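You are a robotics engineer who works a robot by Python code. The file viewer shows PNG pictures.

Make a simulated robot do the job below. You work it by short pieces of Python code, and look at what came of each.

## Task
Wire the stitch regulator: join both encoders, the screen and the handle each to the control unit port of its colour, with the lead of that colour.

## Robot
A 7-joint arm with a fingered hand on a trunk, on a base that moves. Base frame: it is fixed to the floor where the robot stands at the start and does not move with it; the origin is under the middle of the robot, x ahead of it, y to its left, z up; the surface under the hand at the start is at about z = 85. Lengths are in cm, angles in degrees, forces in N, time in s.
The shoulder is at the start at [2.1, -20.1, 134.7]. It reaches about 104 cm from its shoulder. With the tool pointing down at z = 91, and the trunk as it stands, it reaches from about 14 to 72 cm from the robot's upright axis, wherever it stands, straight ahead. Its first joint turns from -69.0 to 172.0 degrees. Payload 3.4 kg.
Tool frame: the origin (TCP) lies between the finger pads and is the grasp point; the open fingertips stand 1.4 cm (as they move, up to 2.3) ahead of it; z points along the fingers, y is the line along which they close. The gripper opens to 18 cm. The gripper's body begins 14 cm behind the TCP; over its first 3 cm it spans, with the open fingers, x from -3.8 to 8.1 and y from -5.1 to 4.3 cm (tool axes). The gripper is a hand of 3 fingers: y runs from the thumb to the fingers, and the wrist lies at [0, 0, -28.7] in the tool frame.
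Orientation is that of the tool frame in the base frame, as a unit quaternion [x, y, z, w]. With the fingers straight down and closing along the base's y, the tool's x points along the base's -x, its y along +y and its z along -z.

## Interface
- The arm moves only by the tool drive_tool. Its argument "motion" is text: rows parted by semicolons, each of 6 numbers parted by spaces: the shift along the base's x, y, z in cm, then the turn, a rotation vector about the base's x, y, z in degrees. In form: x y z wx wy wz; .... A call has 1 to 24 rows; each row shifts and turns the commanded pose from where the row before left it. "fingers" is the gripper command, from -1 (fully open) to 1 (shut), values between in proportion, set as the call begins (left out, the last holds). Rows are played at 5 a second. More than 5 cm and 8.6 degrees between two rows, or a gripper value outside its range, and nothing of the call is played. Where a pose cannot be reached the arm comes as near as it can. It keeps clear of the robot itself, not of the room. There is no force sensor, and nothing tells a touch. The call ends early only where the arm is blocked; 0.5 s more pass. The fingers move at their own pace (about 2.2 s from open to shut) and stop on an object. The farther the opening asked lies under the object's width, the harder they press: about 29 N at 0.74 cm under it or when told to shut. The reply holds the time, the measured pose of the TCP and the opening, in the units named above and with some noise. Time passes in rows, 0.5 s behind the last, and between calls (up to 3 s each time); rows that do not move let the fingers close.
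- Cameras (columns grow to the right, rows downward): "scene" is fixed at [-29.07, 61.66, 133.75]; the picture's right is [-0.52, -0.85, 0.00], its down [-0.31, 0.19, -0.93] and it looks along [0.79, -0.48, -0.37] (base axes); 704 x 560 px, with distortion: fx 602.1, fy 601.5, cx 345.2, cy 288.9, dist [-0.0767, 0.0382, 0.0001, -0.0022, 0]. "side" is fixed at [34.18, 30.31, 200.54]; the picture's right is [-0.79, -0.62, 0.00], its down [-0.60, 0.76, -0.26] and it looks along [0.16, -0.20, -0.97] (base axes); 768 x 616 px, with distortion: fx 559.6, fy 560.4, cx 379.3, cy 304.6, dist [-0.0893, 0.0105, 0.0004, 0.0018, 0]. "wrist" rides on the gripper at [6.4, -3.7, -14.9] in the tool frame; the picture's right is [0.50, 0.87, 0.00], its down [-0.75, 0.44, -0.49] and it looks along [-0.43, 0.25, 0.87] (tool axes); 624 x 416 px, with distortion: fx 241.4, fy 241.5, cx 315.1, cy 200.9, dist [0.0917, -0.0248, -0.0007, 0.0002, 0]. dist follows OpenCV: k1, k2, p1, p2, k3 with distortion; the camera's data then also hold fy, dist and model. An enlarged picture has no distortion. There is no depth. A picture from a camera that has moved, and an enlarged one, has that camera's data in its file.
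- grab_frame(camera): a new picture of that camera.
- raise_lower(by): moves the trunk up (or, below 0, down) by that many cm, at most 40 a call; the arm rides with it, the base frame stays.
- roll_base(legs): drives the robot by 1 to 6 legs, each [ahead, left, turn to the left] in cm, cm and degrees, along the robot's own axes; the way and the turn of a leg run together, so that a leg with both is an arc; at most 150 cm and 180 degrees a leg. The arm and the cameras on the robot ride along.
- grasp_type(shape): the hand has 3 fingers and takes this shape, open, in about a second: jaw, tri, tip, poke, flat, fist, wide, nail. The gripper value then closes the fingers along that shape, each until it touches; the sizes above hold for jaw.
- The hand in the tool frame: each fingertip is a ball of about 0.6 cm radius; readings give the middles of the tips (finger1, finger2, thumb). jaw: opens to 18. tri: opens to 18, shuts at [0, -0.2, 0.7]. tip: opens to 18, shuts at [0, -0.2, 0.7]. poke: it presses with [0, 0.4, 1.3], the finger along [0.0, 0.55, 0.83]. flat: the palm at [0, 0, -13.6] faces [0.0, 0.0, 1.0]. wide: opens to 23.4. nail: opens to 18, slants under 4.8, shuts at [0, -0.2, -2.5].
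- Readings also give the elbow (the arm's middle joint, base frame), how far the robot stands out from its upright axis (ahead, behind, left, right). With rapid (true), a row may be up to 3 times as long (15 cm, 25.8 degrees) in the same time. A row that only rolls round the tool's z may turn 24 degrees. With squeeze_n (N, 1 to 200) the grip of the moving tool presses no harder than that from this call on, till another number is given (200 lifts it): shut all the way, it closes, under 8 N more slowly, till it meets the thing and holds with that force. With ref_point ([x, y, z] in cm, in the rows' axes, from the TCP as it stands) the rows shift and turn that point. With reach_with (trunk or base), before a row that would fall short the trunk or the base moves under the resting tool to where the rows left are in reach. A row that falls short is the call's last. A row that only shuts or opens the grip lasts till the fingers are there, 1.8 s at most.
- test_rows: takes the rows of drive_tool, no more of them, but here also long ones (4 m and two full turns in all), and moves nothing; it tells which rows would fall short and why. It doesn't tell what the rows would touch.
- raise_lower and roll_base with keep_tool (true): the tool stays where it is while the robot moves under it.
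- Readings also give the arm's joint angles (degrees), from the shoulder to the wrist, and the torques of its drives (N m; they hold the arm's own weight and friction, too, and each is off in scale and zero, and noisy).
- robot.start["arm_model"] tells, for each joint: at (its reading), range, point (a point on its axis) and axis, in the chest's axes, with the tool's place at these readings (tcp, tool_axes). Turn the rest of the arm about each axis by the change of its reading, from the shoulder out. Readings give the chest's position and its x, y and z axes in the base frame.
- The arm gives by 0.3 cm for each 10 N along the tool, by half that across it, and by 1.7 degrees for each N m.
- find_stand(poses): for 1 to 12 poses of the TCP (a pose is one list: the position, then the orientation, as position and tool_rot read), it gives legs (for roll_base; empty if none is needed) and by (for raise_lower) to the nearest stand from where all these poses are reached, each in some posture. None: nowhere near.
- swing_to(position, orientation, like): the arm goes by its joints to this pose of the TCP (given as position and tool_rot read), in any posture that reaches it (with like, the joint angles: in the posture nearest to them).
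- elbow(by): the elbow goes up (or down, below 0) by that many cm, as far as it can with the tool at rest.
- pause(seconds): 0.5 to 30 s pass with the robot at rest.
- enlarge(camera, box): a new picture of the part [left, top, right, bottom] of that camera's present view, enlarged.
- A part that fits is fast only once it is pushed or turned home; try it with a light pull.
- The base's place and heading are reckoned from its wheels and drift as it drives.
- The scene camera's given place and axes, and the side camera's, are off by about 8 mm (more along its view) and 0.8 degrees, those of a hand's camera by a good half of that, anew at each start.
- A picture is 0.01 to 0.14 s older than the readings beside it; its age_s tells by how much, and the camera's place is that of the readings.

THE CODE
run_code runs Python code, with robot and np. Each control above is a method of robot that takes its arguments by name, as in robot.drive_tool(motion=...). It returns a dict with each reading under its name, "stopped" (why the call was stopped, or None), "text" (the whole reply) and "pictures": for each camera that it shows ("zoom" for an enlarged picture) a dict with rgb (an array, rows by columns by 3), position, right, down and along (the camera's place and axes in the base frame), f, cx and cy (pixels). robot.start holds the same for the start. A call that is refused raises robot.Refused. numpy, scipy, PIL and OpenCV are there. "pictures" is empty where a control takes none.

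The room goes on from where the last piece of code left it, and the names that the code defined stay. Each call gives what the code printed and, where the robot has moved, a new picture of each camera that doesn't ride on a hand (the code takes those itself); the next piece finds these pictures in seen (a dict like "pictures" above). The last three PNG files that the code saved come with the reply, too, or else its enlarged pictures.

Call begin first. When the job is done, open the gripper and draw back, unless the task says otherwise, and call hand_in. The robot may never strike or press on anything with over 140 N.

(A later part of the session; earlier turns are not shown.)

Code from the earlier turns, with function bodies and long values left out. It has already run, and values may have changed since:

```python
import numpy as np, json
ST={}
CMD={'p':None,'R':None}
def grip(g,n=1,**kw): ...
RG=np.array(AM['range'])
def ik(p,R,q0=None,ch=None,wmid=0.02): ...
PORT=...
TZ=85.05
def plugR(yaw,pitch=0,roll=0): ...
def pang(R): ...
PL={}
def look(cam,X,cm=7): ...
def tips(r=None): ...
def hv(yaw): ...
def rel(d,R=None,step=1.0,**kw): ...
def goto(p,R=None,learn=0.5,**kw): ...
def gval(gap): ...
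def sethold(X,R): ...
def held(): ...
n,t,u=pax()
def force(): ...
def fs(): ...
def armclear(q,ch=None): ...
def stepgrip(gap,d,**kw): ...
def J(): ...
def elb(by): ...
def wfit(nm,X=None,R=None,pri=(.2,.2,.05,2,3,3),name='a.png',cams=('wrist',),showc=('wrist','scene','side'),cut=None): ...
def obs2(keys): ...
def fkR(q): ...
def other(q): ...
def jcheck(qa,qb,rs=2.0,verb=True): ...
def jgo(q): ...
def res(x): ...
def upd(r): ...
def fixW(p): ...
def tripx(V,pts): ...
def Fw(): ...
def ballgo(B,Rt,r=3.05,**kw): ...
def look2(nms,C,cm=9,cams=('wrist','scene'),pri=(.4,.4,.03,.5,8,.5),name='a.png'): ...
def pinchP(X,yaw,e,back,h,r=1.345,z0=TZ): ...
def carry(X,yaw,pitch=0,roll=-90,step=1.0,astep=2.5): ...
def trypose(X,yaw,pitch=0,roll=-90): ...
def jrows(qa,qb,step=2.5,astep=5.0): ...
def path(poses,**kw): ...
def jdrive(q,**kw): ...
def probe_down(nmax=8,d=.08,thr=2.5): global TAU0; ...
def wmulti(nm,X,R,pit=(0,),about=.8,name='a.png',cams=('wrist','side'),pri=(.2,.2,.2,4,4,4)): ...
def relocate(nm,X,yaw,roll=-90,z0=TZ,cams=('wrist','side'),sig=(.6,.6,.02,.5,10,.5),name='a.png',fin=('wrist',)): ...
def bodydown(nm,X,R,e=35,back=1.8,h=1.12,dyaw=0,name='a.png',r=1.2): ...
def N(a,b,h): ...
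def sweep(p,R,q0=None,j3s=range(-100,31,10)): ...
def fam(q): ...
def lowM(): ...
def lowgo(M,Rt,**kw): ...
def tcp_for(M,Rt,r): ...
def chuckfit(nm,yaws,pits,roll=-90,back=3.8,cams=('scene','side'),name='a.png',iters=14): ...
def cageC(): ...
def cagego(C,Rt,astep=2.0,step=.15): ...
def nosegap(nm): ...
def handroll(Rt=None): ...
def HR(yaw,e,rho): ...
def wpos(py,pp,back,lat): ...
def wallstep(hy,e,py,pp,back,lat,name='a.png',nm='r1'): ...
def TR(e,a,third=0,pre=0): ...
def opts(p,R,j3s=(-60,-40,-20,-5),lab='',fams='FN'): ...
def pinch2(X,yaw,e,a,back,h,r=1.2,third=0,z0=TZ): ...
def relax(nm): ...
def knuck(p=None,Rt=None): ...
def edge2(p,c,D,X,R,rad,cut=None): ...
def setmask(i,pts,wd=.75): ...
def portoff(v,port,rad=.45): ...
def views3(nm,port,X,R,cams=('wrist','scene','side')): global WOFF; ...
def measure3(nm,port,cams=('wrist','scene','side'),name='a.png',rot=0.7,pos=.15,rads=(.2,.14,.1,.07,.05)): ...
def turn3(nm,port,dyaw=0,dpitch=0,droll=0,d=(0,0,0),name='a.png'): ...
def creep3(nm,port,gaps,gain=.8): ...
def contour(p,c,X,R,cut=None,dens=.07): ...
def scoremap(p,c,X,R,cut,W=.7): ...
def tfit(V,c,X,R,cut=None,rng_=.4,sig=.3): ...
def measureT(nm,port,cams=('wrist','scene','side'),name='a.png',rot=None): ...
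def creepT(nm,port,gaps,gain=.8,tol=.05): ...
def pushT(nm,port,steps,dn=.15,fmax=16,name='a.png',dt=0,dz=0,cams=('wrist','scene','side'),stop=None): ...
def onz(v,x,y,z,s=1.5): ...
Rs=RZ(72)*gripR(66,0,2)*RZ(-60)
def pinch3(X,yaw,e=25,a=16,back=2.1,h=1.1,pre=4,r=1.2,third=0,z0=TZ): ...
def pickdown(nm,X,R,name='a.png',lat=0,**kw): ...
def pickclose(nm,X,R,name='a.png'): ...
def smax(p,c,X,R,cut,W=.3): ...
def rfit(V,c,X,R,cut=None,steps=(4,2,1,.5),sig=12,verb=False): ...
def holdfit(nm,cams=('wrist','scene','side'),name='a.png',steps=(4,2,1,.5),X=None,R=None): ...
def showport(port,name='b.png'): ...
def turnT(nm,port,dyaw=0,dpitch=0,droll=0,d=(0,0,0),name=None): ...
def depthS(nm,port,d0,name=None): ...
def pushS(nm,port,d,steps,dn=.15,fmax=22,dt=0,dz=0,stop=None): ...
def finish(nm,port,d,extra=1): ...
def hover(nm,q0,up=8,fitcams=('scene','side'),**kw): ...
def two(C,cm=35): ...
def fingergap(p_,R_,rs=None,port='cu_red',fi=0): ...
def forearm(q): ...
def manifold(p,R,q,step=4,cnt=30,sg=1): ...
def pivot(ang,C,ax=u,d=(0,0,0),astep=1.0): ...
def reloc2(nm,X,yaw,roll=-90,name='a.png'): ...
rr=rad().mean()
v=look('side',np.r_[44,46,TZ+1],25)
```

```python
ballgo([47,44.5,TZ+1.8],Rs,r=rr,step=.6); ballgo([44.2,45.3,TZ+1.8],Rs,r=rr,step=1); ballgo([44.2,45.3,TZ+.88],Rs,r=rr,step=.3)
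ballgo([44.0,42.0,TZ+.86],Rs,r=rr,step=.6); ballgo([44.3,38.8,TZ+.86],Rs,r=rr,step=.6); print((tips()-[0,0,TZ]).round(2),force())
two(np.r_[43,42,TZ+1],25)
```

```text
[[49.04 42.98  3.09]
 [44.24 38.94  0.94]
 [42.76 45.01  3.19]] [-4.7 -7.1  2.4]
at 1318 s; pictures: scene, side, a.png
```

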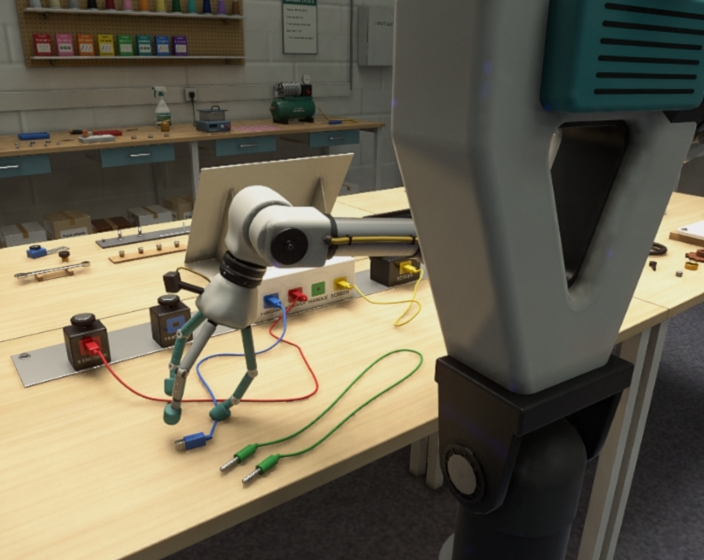

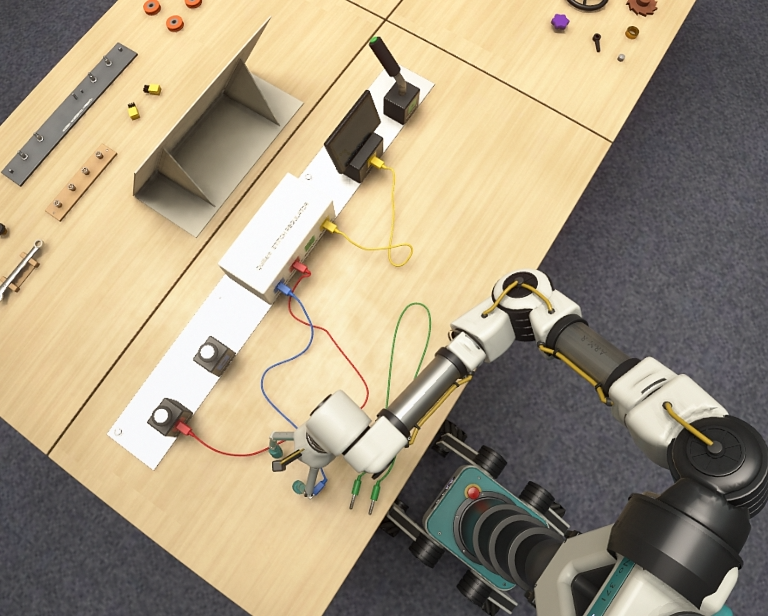

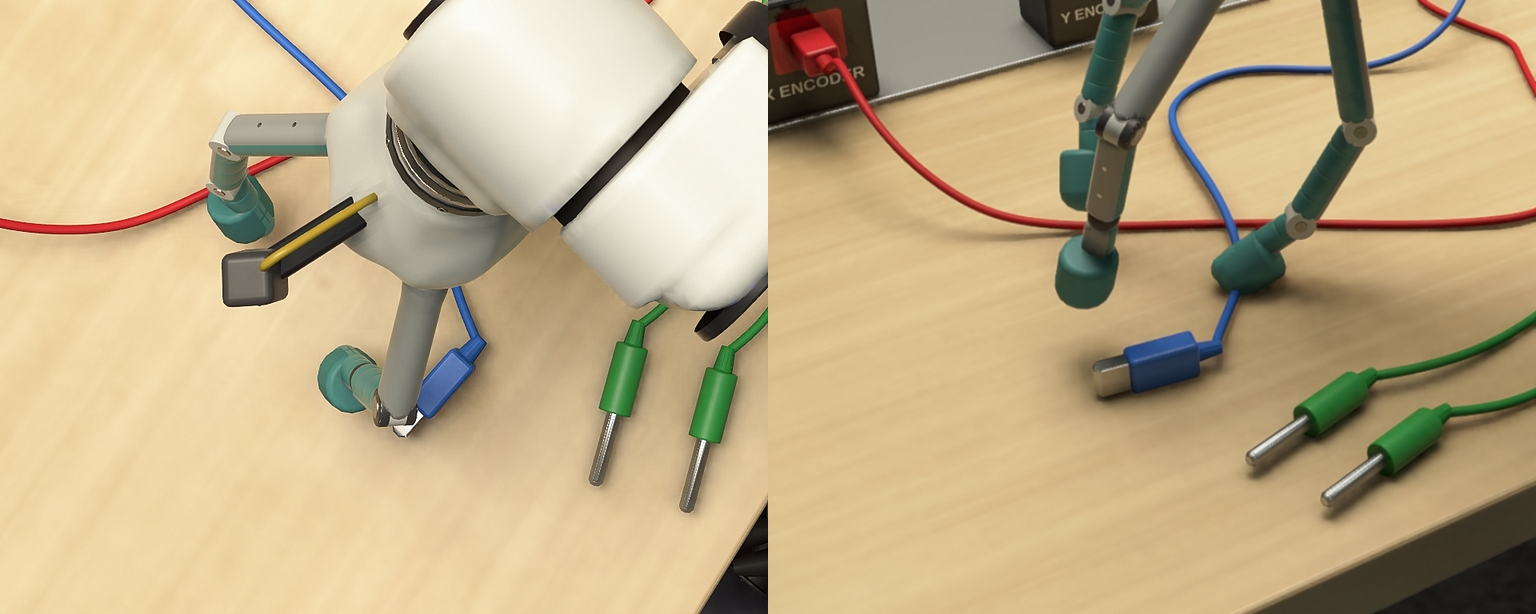

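```python
ballgo([44.4,39.3,TZ+2.0],Rs,r=rr,step=.5); ballgo([50,36,TZ+13],Rs,r=rr,step=2.5); print(J().round())
X,R=reloc2('b2',[39.6,44.6,0],85,name='b.png')
for nm in ('g1','g2'):
    X,R=PL[nm]; X,R=wfit(nm,X,plugR(pang(R)[0],0,0),pri=(.2,.2,.05,1,1,3),name='a.png' if nm=='g1' else 'c.png',cams=('scene','side'),showc=('scene','side'))
```

```text
[ 62.  24. -72. 112.  64. -81. 130.]
front [-29.61  40.88   0.81] ypr [ 83.4   0.1 -90.1] n [138, 105] | balls [[-2.63, -14.44, -16.04], [-7.18, -12.11, -11.77], [-1.31, -14.55, -9.57]] h [15.26 12.92 15.36]
front [-36.43  36.62   0.63] ypr [112.1  -1.1   8. ] n [104, 141] | balls [[-8.25, -18.33, 17.18], [-10.14, -12.79, 14.0], [-3.98, -13.31, 16.66]] h [15.26 12.92 15.36]
front [-40.15  35.43   0.63] ypr [112.1  -1.   -0.1] n [107, 143] | balls [[-8.16, -24.47, 14.46], [-10.06, -18.54, 12.09], [-3.9, -19.42, 14.64]] h [15.26 12.92 15.36]
at 1320 s; pictures: scene, side, b.png, a.png, c.png
```

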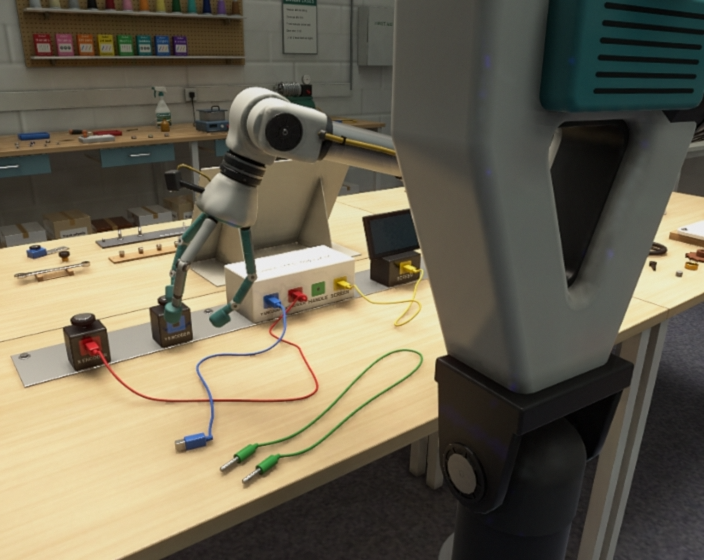

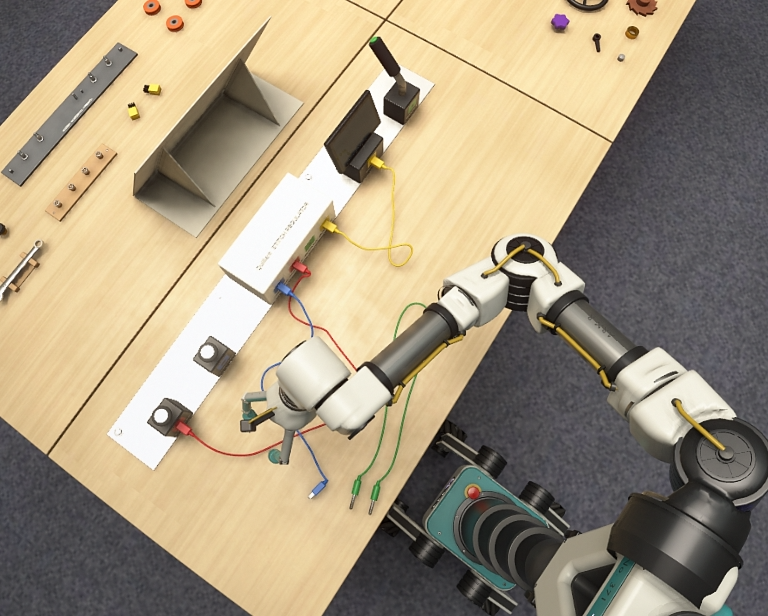

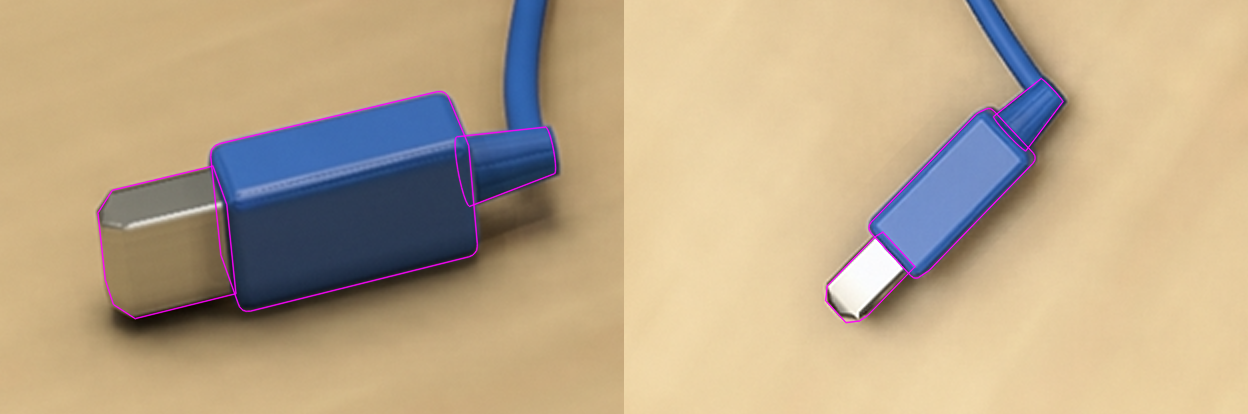

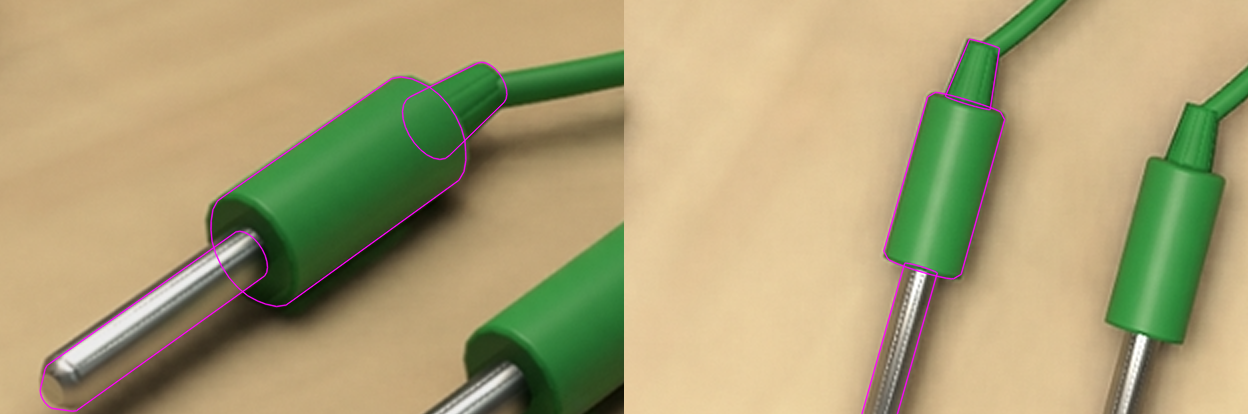

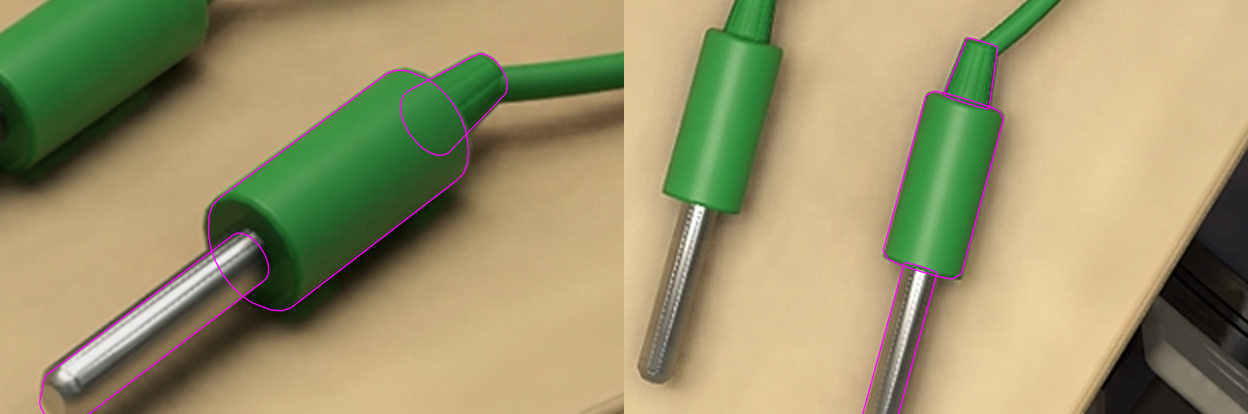

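```python
for nm in ('g1','g2'): X,R=PL[nm]; X[2]=TZ+.69; PL[nm]=(X,plugR(pang(R)[0],0,0))
X,R=PL['g1']
for third in (0,2):
    for a in (0,10):
        P,Rt=pinch3(X,112,e=25,a=a,pre=0,third=third,back=2.0); opts(P,Rt,j3s=(-75,-55,-35,-15),lab='pick third %d a %d'%(third,a))
        P2,Rt2=pinch3(PORT['cu_green'],5,e=25,a=a,pre=0,third=third,back=2.0,z0=PORT['cu_green'][2]-.69); opts(P2,Rt2,j3s=(-75,-55,-35,-15),lab='port')
print(RG)
```

```text
-- pick third 0 a 0
   [ 43  40 -75 102 117 -51 -21] m42 c8.7 [ 22. -14. 112.]
   [ 37  37 -75  83 -56  57 138] m34 c3.4 [ 20. -12. 109.]
   [ 28  35 -55 103 104 -64 -15] m41 c8.7 [ 17. -12. 106.]
   [ 26  31 -55  81 -71  68 143] m29 c3.3 [ 16.  -9. 105.]
   [ 15  24 -35 104  91 -80 -13] m35 c8.6 [ 12.  -6. 101.]
   [ 16  22 -35  81 -87  82 146] m26 c3.3 [ 13.  -5. 101.]
   [   7    5  -15  103   75 -102  -16] m13 c8.7 [ 7.  6. 97.]
   [  10    9  -15   81 -104   97  144] m18 c3.3 [ 9.  3. 98.]
-- port
   [ 51  52 -75  97 177  39 -39] m-13 c12.6 [ 21. -20. 119.]
   [ 38  49 -75  91 -26 -36 158] m14 c7.2 [ 17. -19. 114.]
   [  36   49  -55   96 -179   37  -55] m-15 c12.3 [ 17. -19. 114.]
   [ 24  43 -55  92 -22 -34 140] m32 c7.2 [ 14. -16. 108.]
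   [  23   43  -35   95 -172   34  -75] m-8 c12.1 [ 14. -16. 109.]
   [ 14  32 -35  94 -13 -34 113] m50 c8.0 [ 10. -10. 103.]
   [  13   31  -15   93 -163   34 -103] m1 c12.6 [ 11. -11. 103.]
   [  8  14 -15  96  -2 -36  79] m37 c11.4 [ 8. -0. 98.]
-- pick third 0 a 10
   [ 39  44 -75 111 109 -39 -12] m33 c8.6 [ 19. -16. 112.]
   [ 33  41 -75  90 -56  45 141] m31 c3.3 [ 17. -15. 109.]
   [ 23  39 -55 111  98 -52  -8] m33 c8.5 [ 14. -14. 107.]
   [ 21  36 -55  89 -71  56 148] m24 c3.3 [ 13. -12. 105.]
   [  9  28 -35 111  87 -69  -7] m33 c8.5 [  8.  -8. 101.]
   [ 11  26 -35  88 -86  70 151] m21 c3.3 [  9.  -7. 101.]
   [  0   8 -15 111  73 -93 -11] m22 c8.6 [ 3.  4. 97.]
   [   3   12  -15   89 -102   87  150] m22 c3.3 [ 5.  1. 97.]
-- port
   [ 51  47 -75  98 175  54 -34] m-11 c12.6 [ 22. -18. 117.]
   [ 37  45 -75  92 -23 -51 158] m14 c7.1 [ 19. -16. 112.]
   [ 36  45 -55  98 174  51 -48] m-10 c12.4 [ 19. -17. 112.]
   [ 24  38 -55  92 -24 -47 143] m29 c7.1 [ 15. -13. 106.]
   [ 23  38 -35  98 175  48 -65] m-11 c12.1 [ 15. -14. 107.]
   [ 14  26 -35  92 -24 -43 122] m49 c7.6 [ 11.  -7. 101.]
   [ 13  25 -15  97 178  43 -88] m-14 c12.2 [ 11.  -7. 101.]
   [  9   7 -15  93 -21 -39  93] m30 c9.7 [ 9.  4. 97.]
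-- pick third 2 a 0
   [ 43  40 -75 102 117 -51  99] m42 c8.7 [ 22. -14. 112.]
   [  37   37  -75   83  -56   57 -102] m58 c3.4 [ 20. -12. 109.]
   [ 26  31 -55  81 -71  68 -97] m47 c3.3 [ 16.  -9. 105.]
   [ 28  35 -55 103 104 -64 105] m41 c8.7 [ 17. -12. 106.]
   [ 16  22 -35  81 -87  82 -94] m33 c3.3 [ 13.  -5. 101.]
   [ 15  24 -35 104  91 -80 107] m35 c8.6 [ 12.  -6. 101.]
   [  10    9  -15   81 -104   97  -96] m18 c3.3 [ 9.  3. 98.]
   [   7    5  -15  103   75 -102  104] m13 c8.7 [ 7.  6. 97.]
-- port
   [ 51  52 -75  97 177  39  81] m-13 c12.6 [ 21. -20. 119.]
   [ 38  49 -75  91 -26 -36 -82] m53 c7.2 [ 17. -19. 114.]
   [  36   49  -55   96 -179   37   65] m-15 c12.3 [ 17. -19. 114.]
   [  24   43  -55   92  -21  -34 -100] m52 c7.2 [ 14. -16. 108.]
   [  23   43  -35   95 -172   34   45] m-8 c12.1 [ 14. -16. 109.]
   [  14   32  -35   94  -13  -34 -127] m45 c8.0 [ 10. -10. 103.]
   [  13   31  -15   93 -163   34   17] m1 c12.6 [ 11. -11. 103.]
   [   8   14  -15   96   -2  -36 -161] m11 c11.4 [ 8. -0. 98.]
-- pick third 2 a 10
   [ 33  41 -75  90 -56  45 -99] m54 c3.3 [ 17. -15. 109.]
   [ 39  44 -75 111 109 -39 108] m33 c8.6 [ 19. -16. 112.]
   [ 21  36 -55  89 -71  56 -92] m55 c3.3 [ 13. -12. 105.]
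   [ 23  39 -55 111  98 -52 113] m33 c8.5 [ 14. -14. 107.]
   [ 11  26 -35  89 -86  70 -89] m45 c3.3 [  9.  -7. 101.]
   [  9  28 -35 111  87 -69 113] m33 c8.5 [  8.  -8. 101.]
   [   3   12  -15   89 -102   87  -90] m28 c3.3 [ 5.  1. 97.]
   [  0   8 -15 111  73 -93 109] m22 c8.6 [ 3.  4. 97.]
-- port
   [ 51  47 -75  98 175  54  86] m-11 c12.6 [ 22. -18. 117.]
   [ 37  45 -75  92 -23 -51 -82] m52 c7.1 [ 19. -16. 112.]
   [ 36  45 -55  98 174  51  72] m-10 c12.4 [ 19. -17. 112.]
   [ 24  38 -55  92 -24 -47 -97] m52 c7.1 [ 15. -13. 106.]
   [ 23  38 -35  98 175  48  55] m-11 c12.1 [ 15. -14. 107.]
   [  14   26  -35   92  -24  -43 -118] m49 c7.6 [ 11.  -7. 101.]
   [ 13  25 -15  97 178  43  32] m-14 c12.2 [ 11.  -7. 101.]
   [   9    7  -15   93  -21  -39 -147] m25 c9.7 [ 9.  4. 97.]
[[ -66.  170.]
 [ -23.  147.]
 [-147.  147.]
 [   2.  144.]
 [-164.  164.]
 [-115.  115.]
 [-172.  172.]]
at 1320 s; pictures: none, as the robot has not moved
```

```python
grip(gval(2.3),6,squeeze_n=10)
KG=dict(e=25,a=0,pre=0,back=2.05,h=1.0)
X,R=PL['g1']; P,Rt=pinch3(X,112,**KG); q,e=ik(P+u*9,Rt,[20,28,-45,104,97,-72,-14],wmid=0); print(q.round()); jcheck(J(),q)
```

```text
gap 2.2 tips [[1.46, 0.91, 0.77], [-1.55, 0.89, 0.73], [0.02, -1.91, 0.68]] pos [np.float64(51.02730188292567), np.float64(39.094973731497916), np.float64(100.34218419034484)]
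[ 24.  33. -41. 115.  98. -74.  -2.]
to [34. 37. 96.] [112.  25.] dev 2.1 sink 0.2 hand clear 8.3 arm clear 17.3 nmax 54.0
at 1322 s; pictures: scene, side
```

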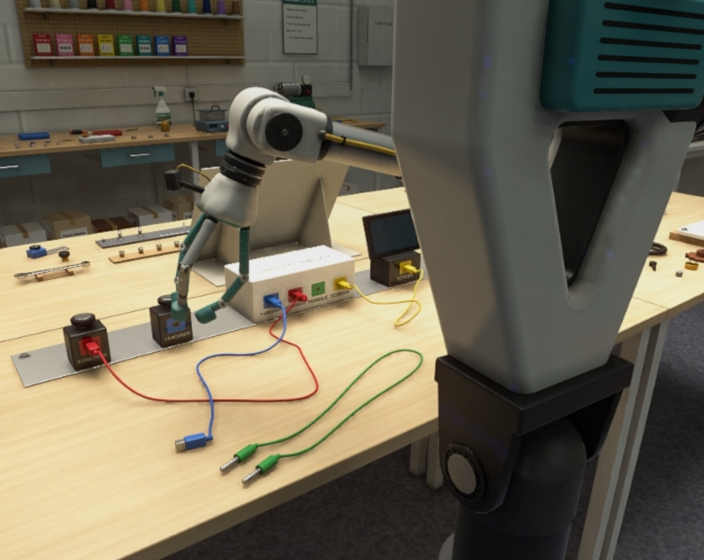

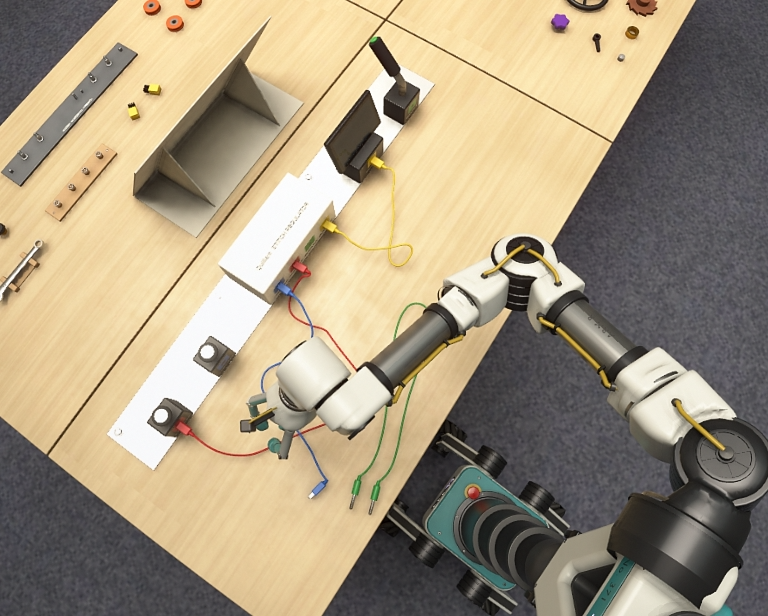

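```python
jgo(q); goto(P+u*2.4,Rt,step=1); goto(P+u*1.7,Rt,step=.4); print(J().round(),'c %.1f'%armclear(J()))
PG=(.2,.2,.05,1,1,3)
X,R=wfit('g1',X,R,pri=PG,cams=('wrist','scene','side'))
```

```text
swing [np.float64(33.797301882925666), np.float64(37.414973731497916), np.float64(95.87218419034484)] [24.1, 32.2, -41.8, 115.1, 97.2, -73.5, -0.2] None
[ 21.  30. -44. 106.  96. -72. -11.] c 10.4
front [-36.32  36.63   0.59] ypr [110.7  -1.1   0.1] n [26, 87, 33] | balls [[-0.97, 0.01, 4.22], [-2.03, -1.51, 1.85], [-2.16, 1.7, 1.82]] h [4.83 2.48 2.45]
at 1328 s; pictures: scene, side, a.png
```

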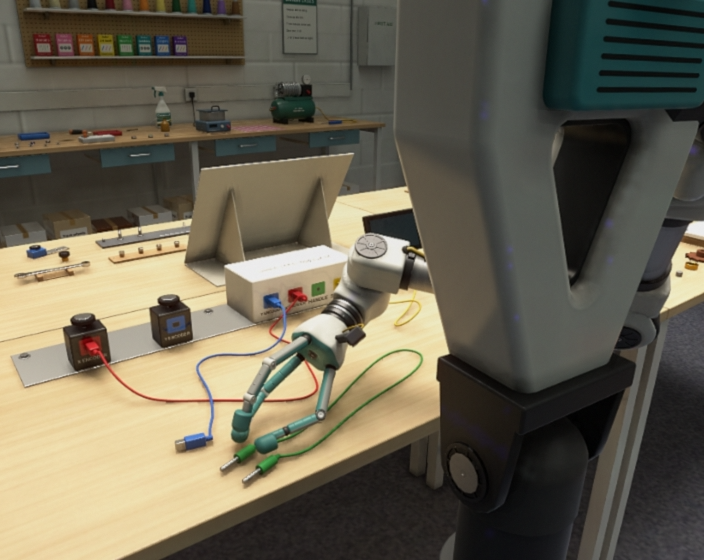

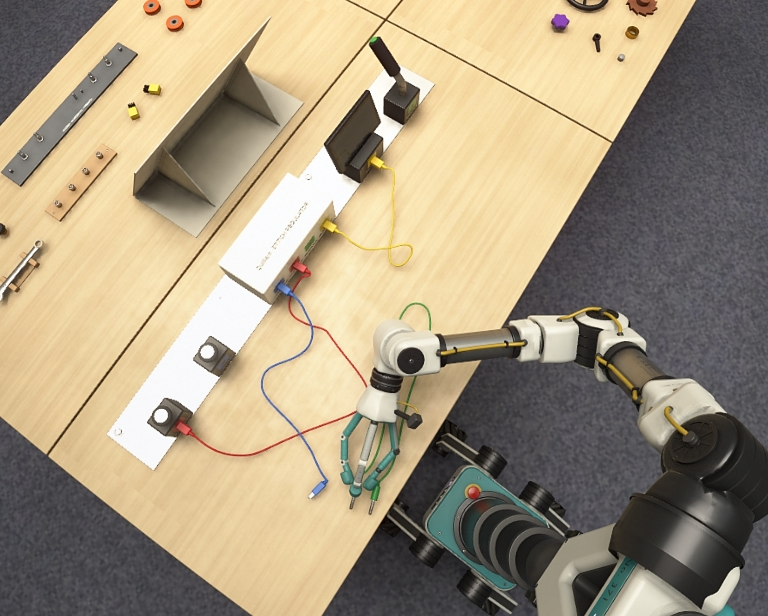

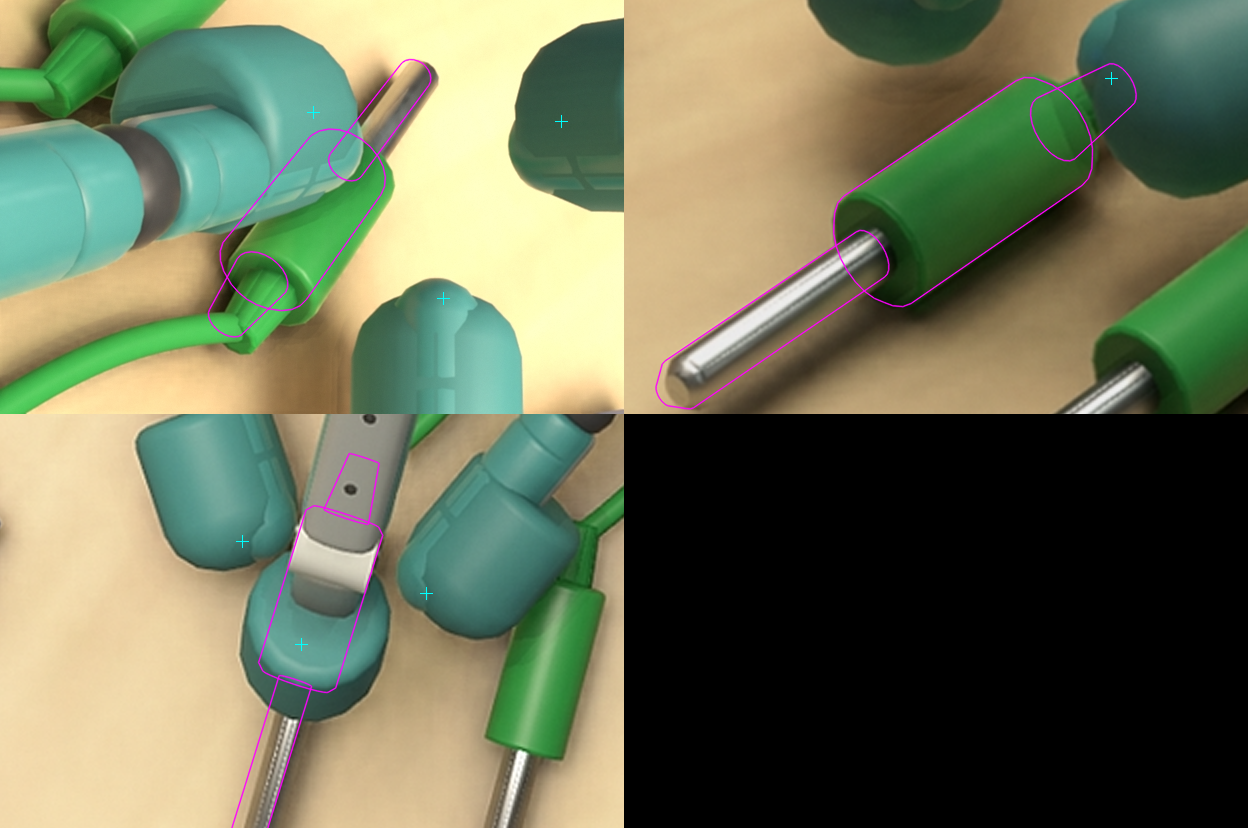

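```python
Xg=np.array([32.76,39.63,TZ+.69]); Lg=np.cross(u,hv(112)); KG=dict(e=25,a=-5,pre=0,back=1.9,h=1.0)
P,Rt=pinch3(Xg-Lg*.2,112,**KG); goto(P+u*1.0,Rt,step=.25,astep=1.5); goto(P+u*.45,Rt,step=.2); print((tips()[:,2]-TZ).round(2),knuck())
X,R=wfit('g1',Xg,plugR(112,0,0),pri=(.3,.3,.1,1,1,1),cams=('wrist',))
```

```text
[3.51 1.15 1.12] [10.27  1.55  1.52]
front [-36.3   36.42   0.86] ypr [112.5   0.1   0. ] n [88] | balls [[-0.61, -0.11, 2.64], [-1.61, -1.69, 0.29], [-1.93, 1.5, 0.26]] h [3.51 1.15 1.12]
at 1331 s; pictures: scene, side, a.png
```

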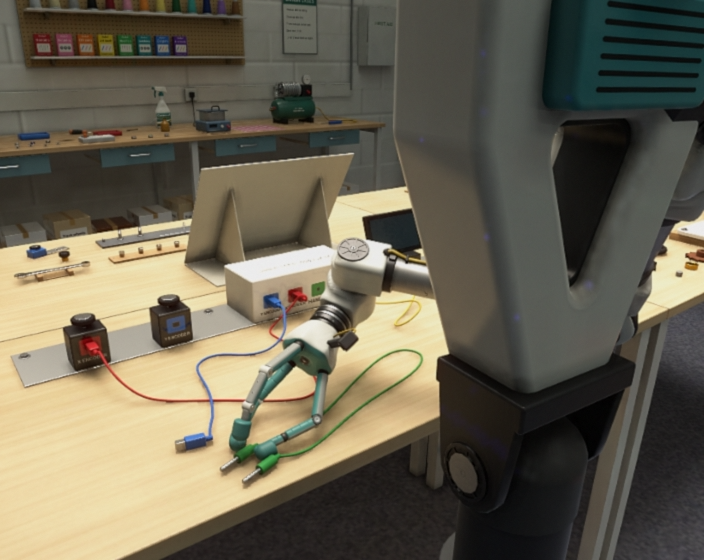

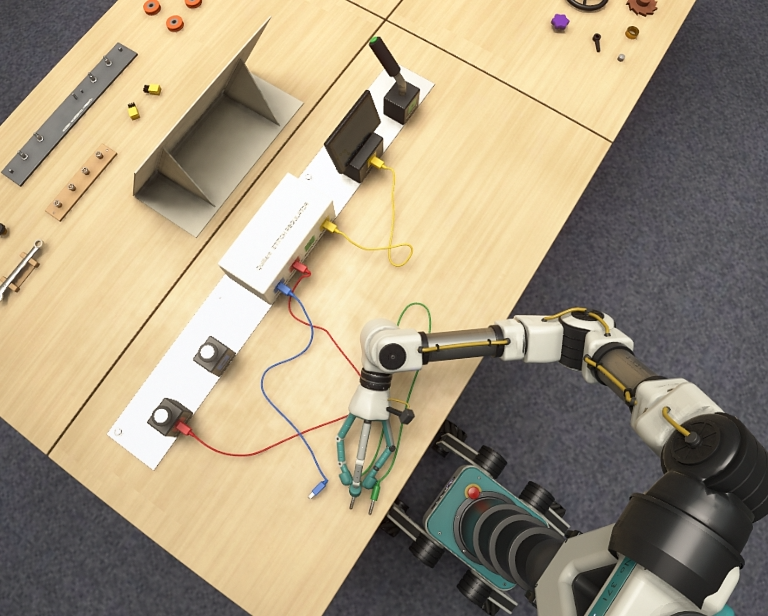

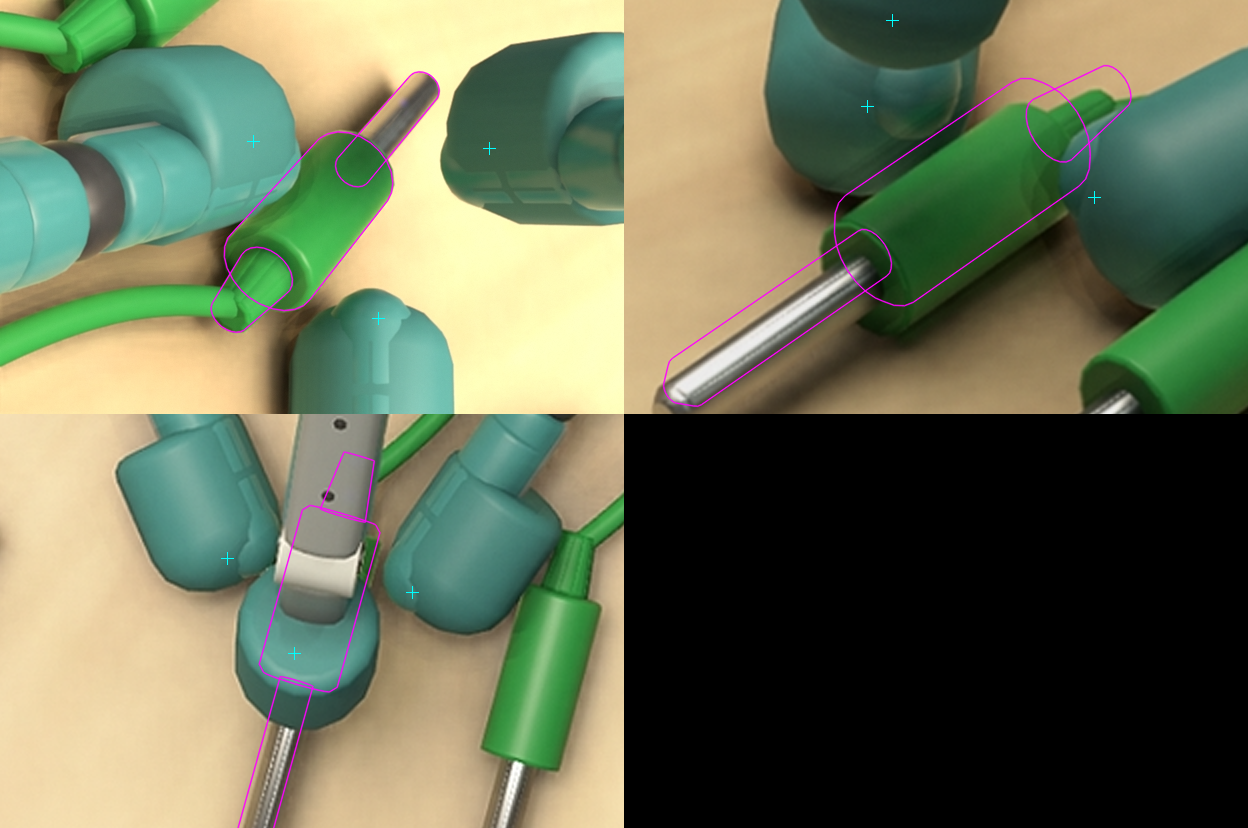

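```python
rel(-hv(112)*.38+Lg*.05,step=.15); grip(gval(2.0),3); TAU0=np.array(ST['r']['joint torques'])
for i in range(4):
    rel(-u*.15,step=.075); X,R=wfit('g1',X,R,pri=(.3,.3,.1,1,1,1),cams=('wrist',),name=None); print('   ',force(),fs(),round(CMD['p'][2]-ST['p'][2],2))
X,R=wfit('g1',X,R,pri=(.3,.3,.1,1,1,1),cams=('wrist',))
```

```text
gap 1.96 tips [[1.38, 0.77, 0.68], [-1.4, 0.78, 0.76], [-0.03, -1.71, 0.68]] pos [np.float64(34.03730188292567), np.float64(37.19497373149792), np.float64(87.14218419034485)]
front [-36.32  36.5    0.83] ypr [112.4  -0.3   0.1] n [82] | balls [[-1.27, 0.08, 2.46], [-2.06, -1.39, 0.24], [-2.39, 1.43, 0.21]] h [3.3  1.08 1.06]
    [-1.1 -1.6  0.4] r [1.58 1.6  1.71] s [-0.02  0.02 -0.03] z [0.68 0.76 0.68] gap 1.96 -0.07
front [-36.36  36.59   0.92] ypr [112.6  -0.   -0. ] n [81] | balls [[-1.32, -0.01, 2.26], [-2.13, -1.48, 0.04], [-2.46, 1.35, 0.01]] h [3.18 0.96 0.94]
    [ 1.   1.9 -2. ] r [1.58 1.6  1.71] s [-0.02  0.02 -0.03] z [0.68 0.76 0.68] gap 1.96 -0.1
front [-36.28  36.56   0.81] ypr [112.6  -0.1  -0.2] n [78] | balls [[-1.32, 0.01, 2.21], [-2.12, -1.45, -0.02], [-2.45, 1.37, -0.03]] h [3.02 0.8  0.78]
    [ 1.   2.1 -2. ] r [1.58 1.6  1.71] s [-0.02  0.02 -0.03] z [0.68 0.76 0.68] gap 1.96 -0.09
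front [-36.26  36.54   0.84] ypr [112.6   0.   -0.3] n [74] | balls [[-1.33, -0.03, 1.98], [-2.12, -1.56, -0.18], [-2.48, 1.33, -0.25]] h [2.82 0.67 0.58]
    [ 0.8  0.7 -1.6] r [1.58 1.63 1.71] s [-0.02 -0.06 -0.03] z [0.68 0.76 0.68] gap 1.96 -0.05
front [-36.26  36.54   0.85] ypr [112.6   0.1  -0.4] n [74] | balls [[-1.32, -0.04, 1.98], [-2.11, -1.56, -0.19], [-2.47, 1.33, -0.25]] h [2.82 0.67 0.58]
at 1336 s; pictures: scene, side, a.png
```

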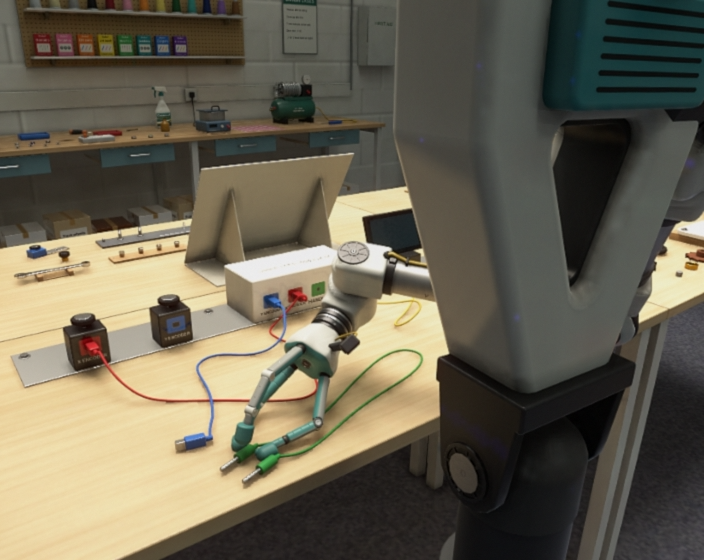

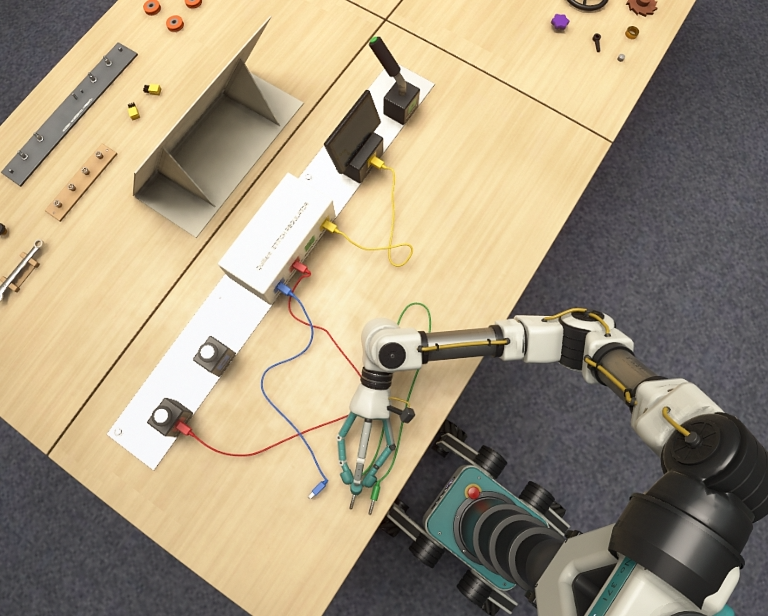

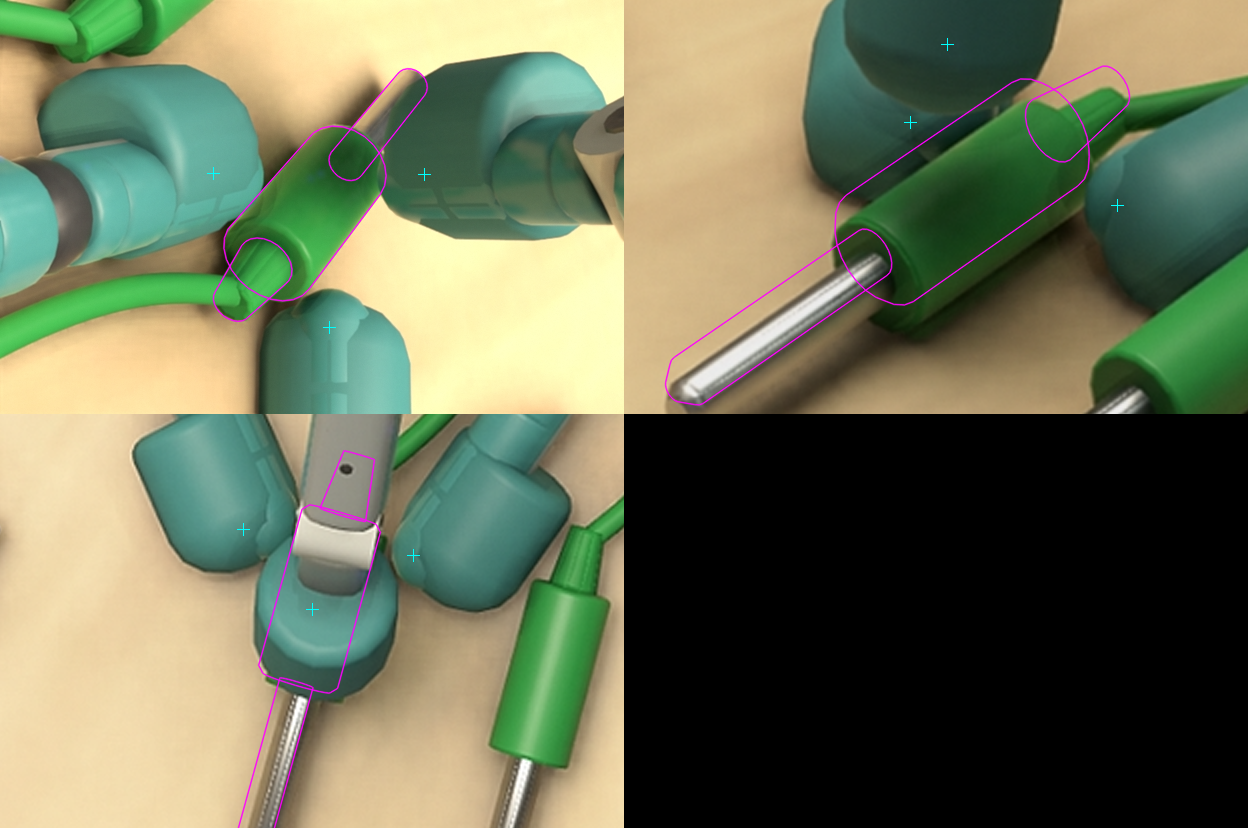

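```python
rel(hv(112)*.2-u*.1,step=.1); X,R=wfit('g1',X,R,pri=(.3,.3,.1,1,1,1),cams=('wrist',),name=None); print('   ',force(),fs(),round(CMD['p'][2]-ST['p'][2],2))
stepgrip(0.9,-u*.1,squeeze_n=5); grip(gval(.9),4); print(force(),round(CMD['p'][2]-ST['p'][2],2))
X,R=wfit('g1',X,R,pri=(.3,.3,.1,1,2,4),cams=('wrist',),name='b.png'); sethold(X,R)
rel(u*1.0,step=.25); print(fs())
X,R=held(); X,R=wfit('g1',X,R,pri=(.2,.2,.2,1,4,4),cams=('wrist',)); sethold(X,R)
```

```text
front [-36.31  36.54   0.8 ] ypr [112.6  -0.1  -0.5] n [79] | balls [[-1.13, -0.06, 2.03], [-1.98, -1.58, -0.05], [-2.26, 1.31, -0.2]] h [2.84 0.77 0.59]
    [ 0.9  2.6 -2.8] r [1.58 1.6  1.71] s [-0.02 -0.11 -0.03] z [0.68 0.66 0.68] gap 1.93 -0.16
r [0.81 1.25 1.26] s [ 0.03 -0.14 -0.04] z [0.6  0.69 0.62] gap 1.51 [ 0.4 -0.6 -1.3]
    balls n,t,z [[-35.79, 35.08, -7.22], [-34.57, 35.07, -8.45], [-36.59, 34.11, -8.57]]
gap 1.49 tips [[0.69, 0.43, 0.6], [-1.01, 0.75, 0.69], [-0.04, -1.26, 0.62]] pos [np.float64(33.92730188292567), np.float64(37.344973731497916), np.float64(86.64218419034485)]
[ 1.   0.6 -2.4] -0.17
front [-36.49  36.33   0.95] ypr [113.1  -1.   -0.4] n [33] | balls [[-1.44, -0.3, 1.1], [-1.8, -1.45, -0.14], [-2.08, 0.76, -0.25]] h [2.08 0.85 0.73]
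r [0.81 1.33 1.37] s [ 0.03 -0.01  0.  ] z [0.6 0.7 0.7] gap 1.55
front [-36.48  36.52   1.69] ypr [115.4  -1.5  -0.3] n [44] | balls [[-1.6, -0.19, 1.27], [-2.06, -1.33, -0.13], [-2.13, 1.01, -0.15]] h [3.   1.62 1.6 ]
at 1340 s; pictures: scene, side, b.png, a.png
```

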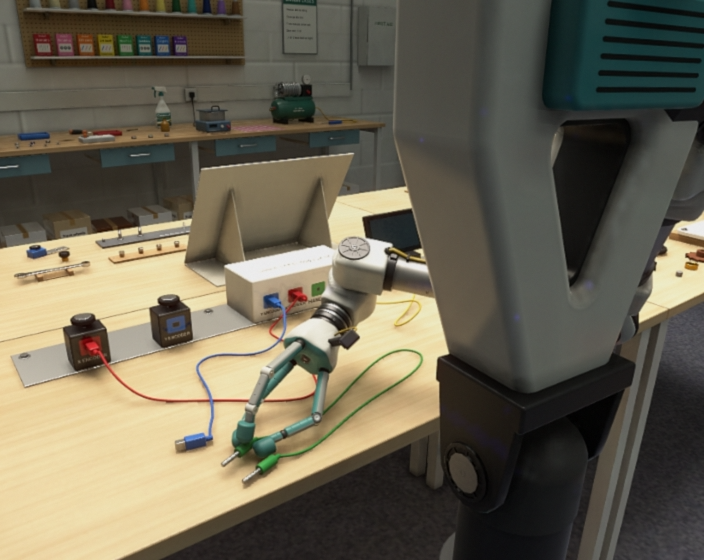

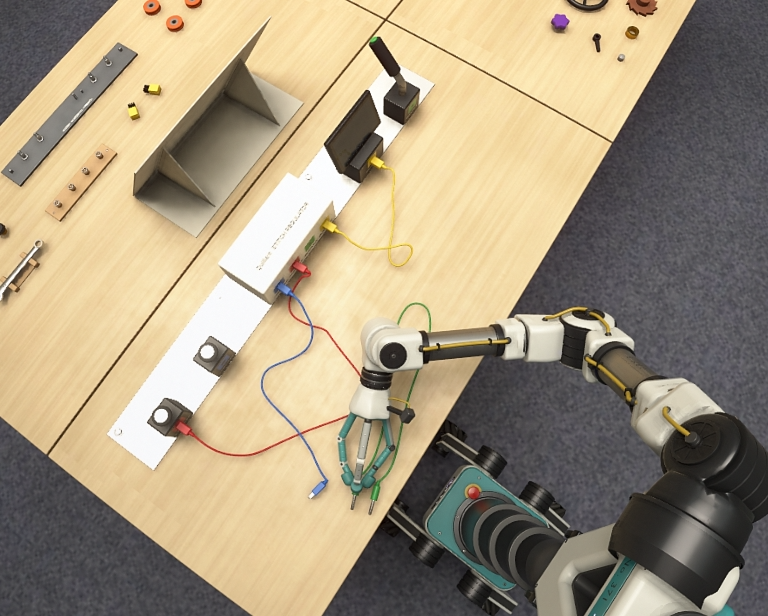

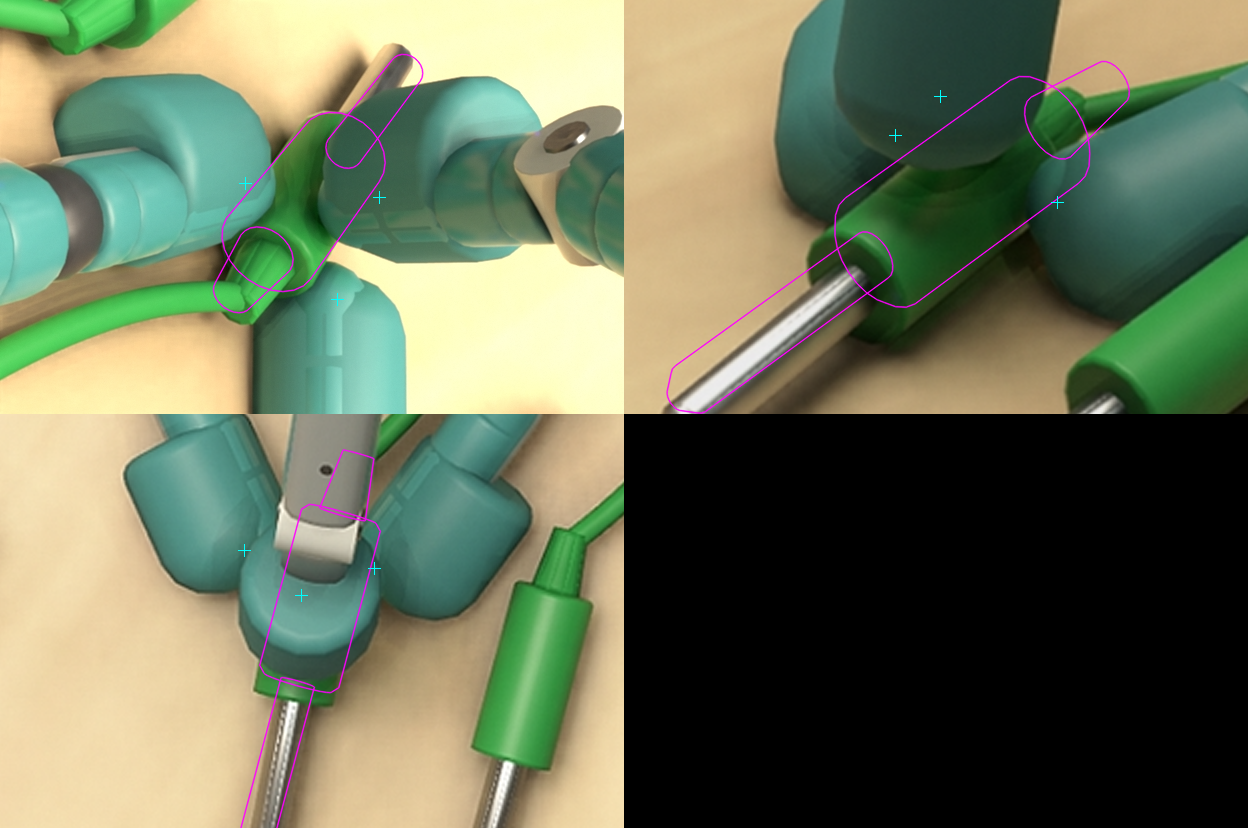

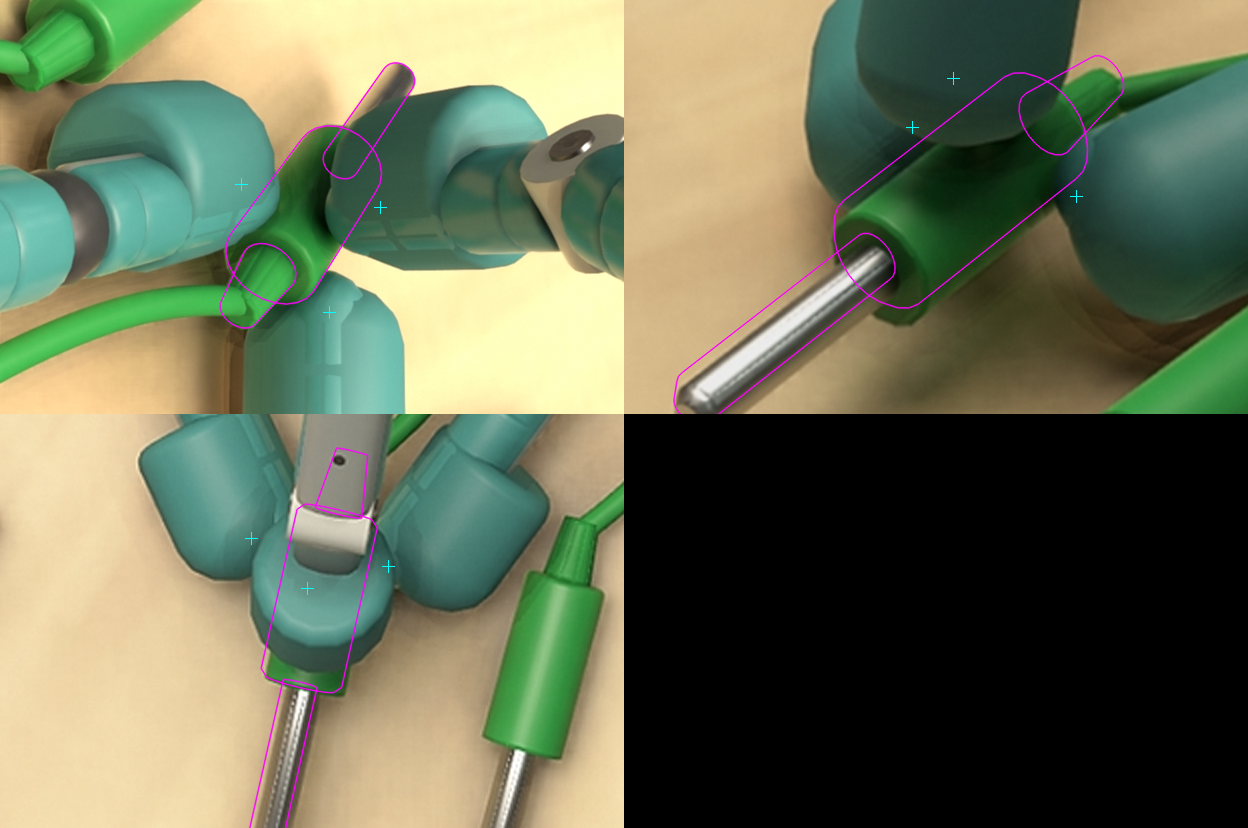

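```python
for i in range(2):
    upd(robot.pause(seconds=4)); X,R=held(); X,R=wfit('g1',X,R,pri=(.2,.2,.2,1,4,4),cams=('wrist',),name=None); print(fs())
X,R=holdfit('g1',steps=(2,1,.5))
```

```text
front [-36.47  36.57   1.66] ypr [115.6  -1.3  -0.3] n [45] | balls [[-1.64, -0.17, 1.31], [-2.11, -1.31, -0.08], [-2.18, 1.03, -0.1]] h [3.01 1.63 1.61]
r [0.81 1.33 1.37] s [ 0.03 -0.01  0.  ] z [0.6 0.7 0.7] gap 1.55
front [-36.52  36.43   1.83] ypr [114.2  -2.1  -0.2] n [38] | balls [[-1.53, -0.3, 1.12], [-1.92, -1.44, -0.2], [-2.07, 0.89, -0.3]] h [3.01 1.71 1.61]
r [0.81 1.28 1.37] s [ 0.03 -0.07  0.  ] z [0.6  0.69 0.7 ] gap 1.50
score 106.1 -> 141.9 [ 0.  -0.5  2. ] 30
front [-36.65  36.59   1.61] ypr [117.4  -1.   -0.2] [(40, 85), (122, 124), (145, 148)] balls [[-1.73, -0.28, 1.37], [-2.21, -1.38, 0.06], [-2.23, 0.94, -0.04]] tool vs plug: toward W -0.2, toward T -23.6
at 1348 s; pictures: scene, side, a.png
```

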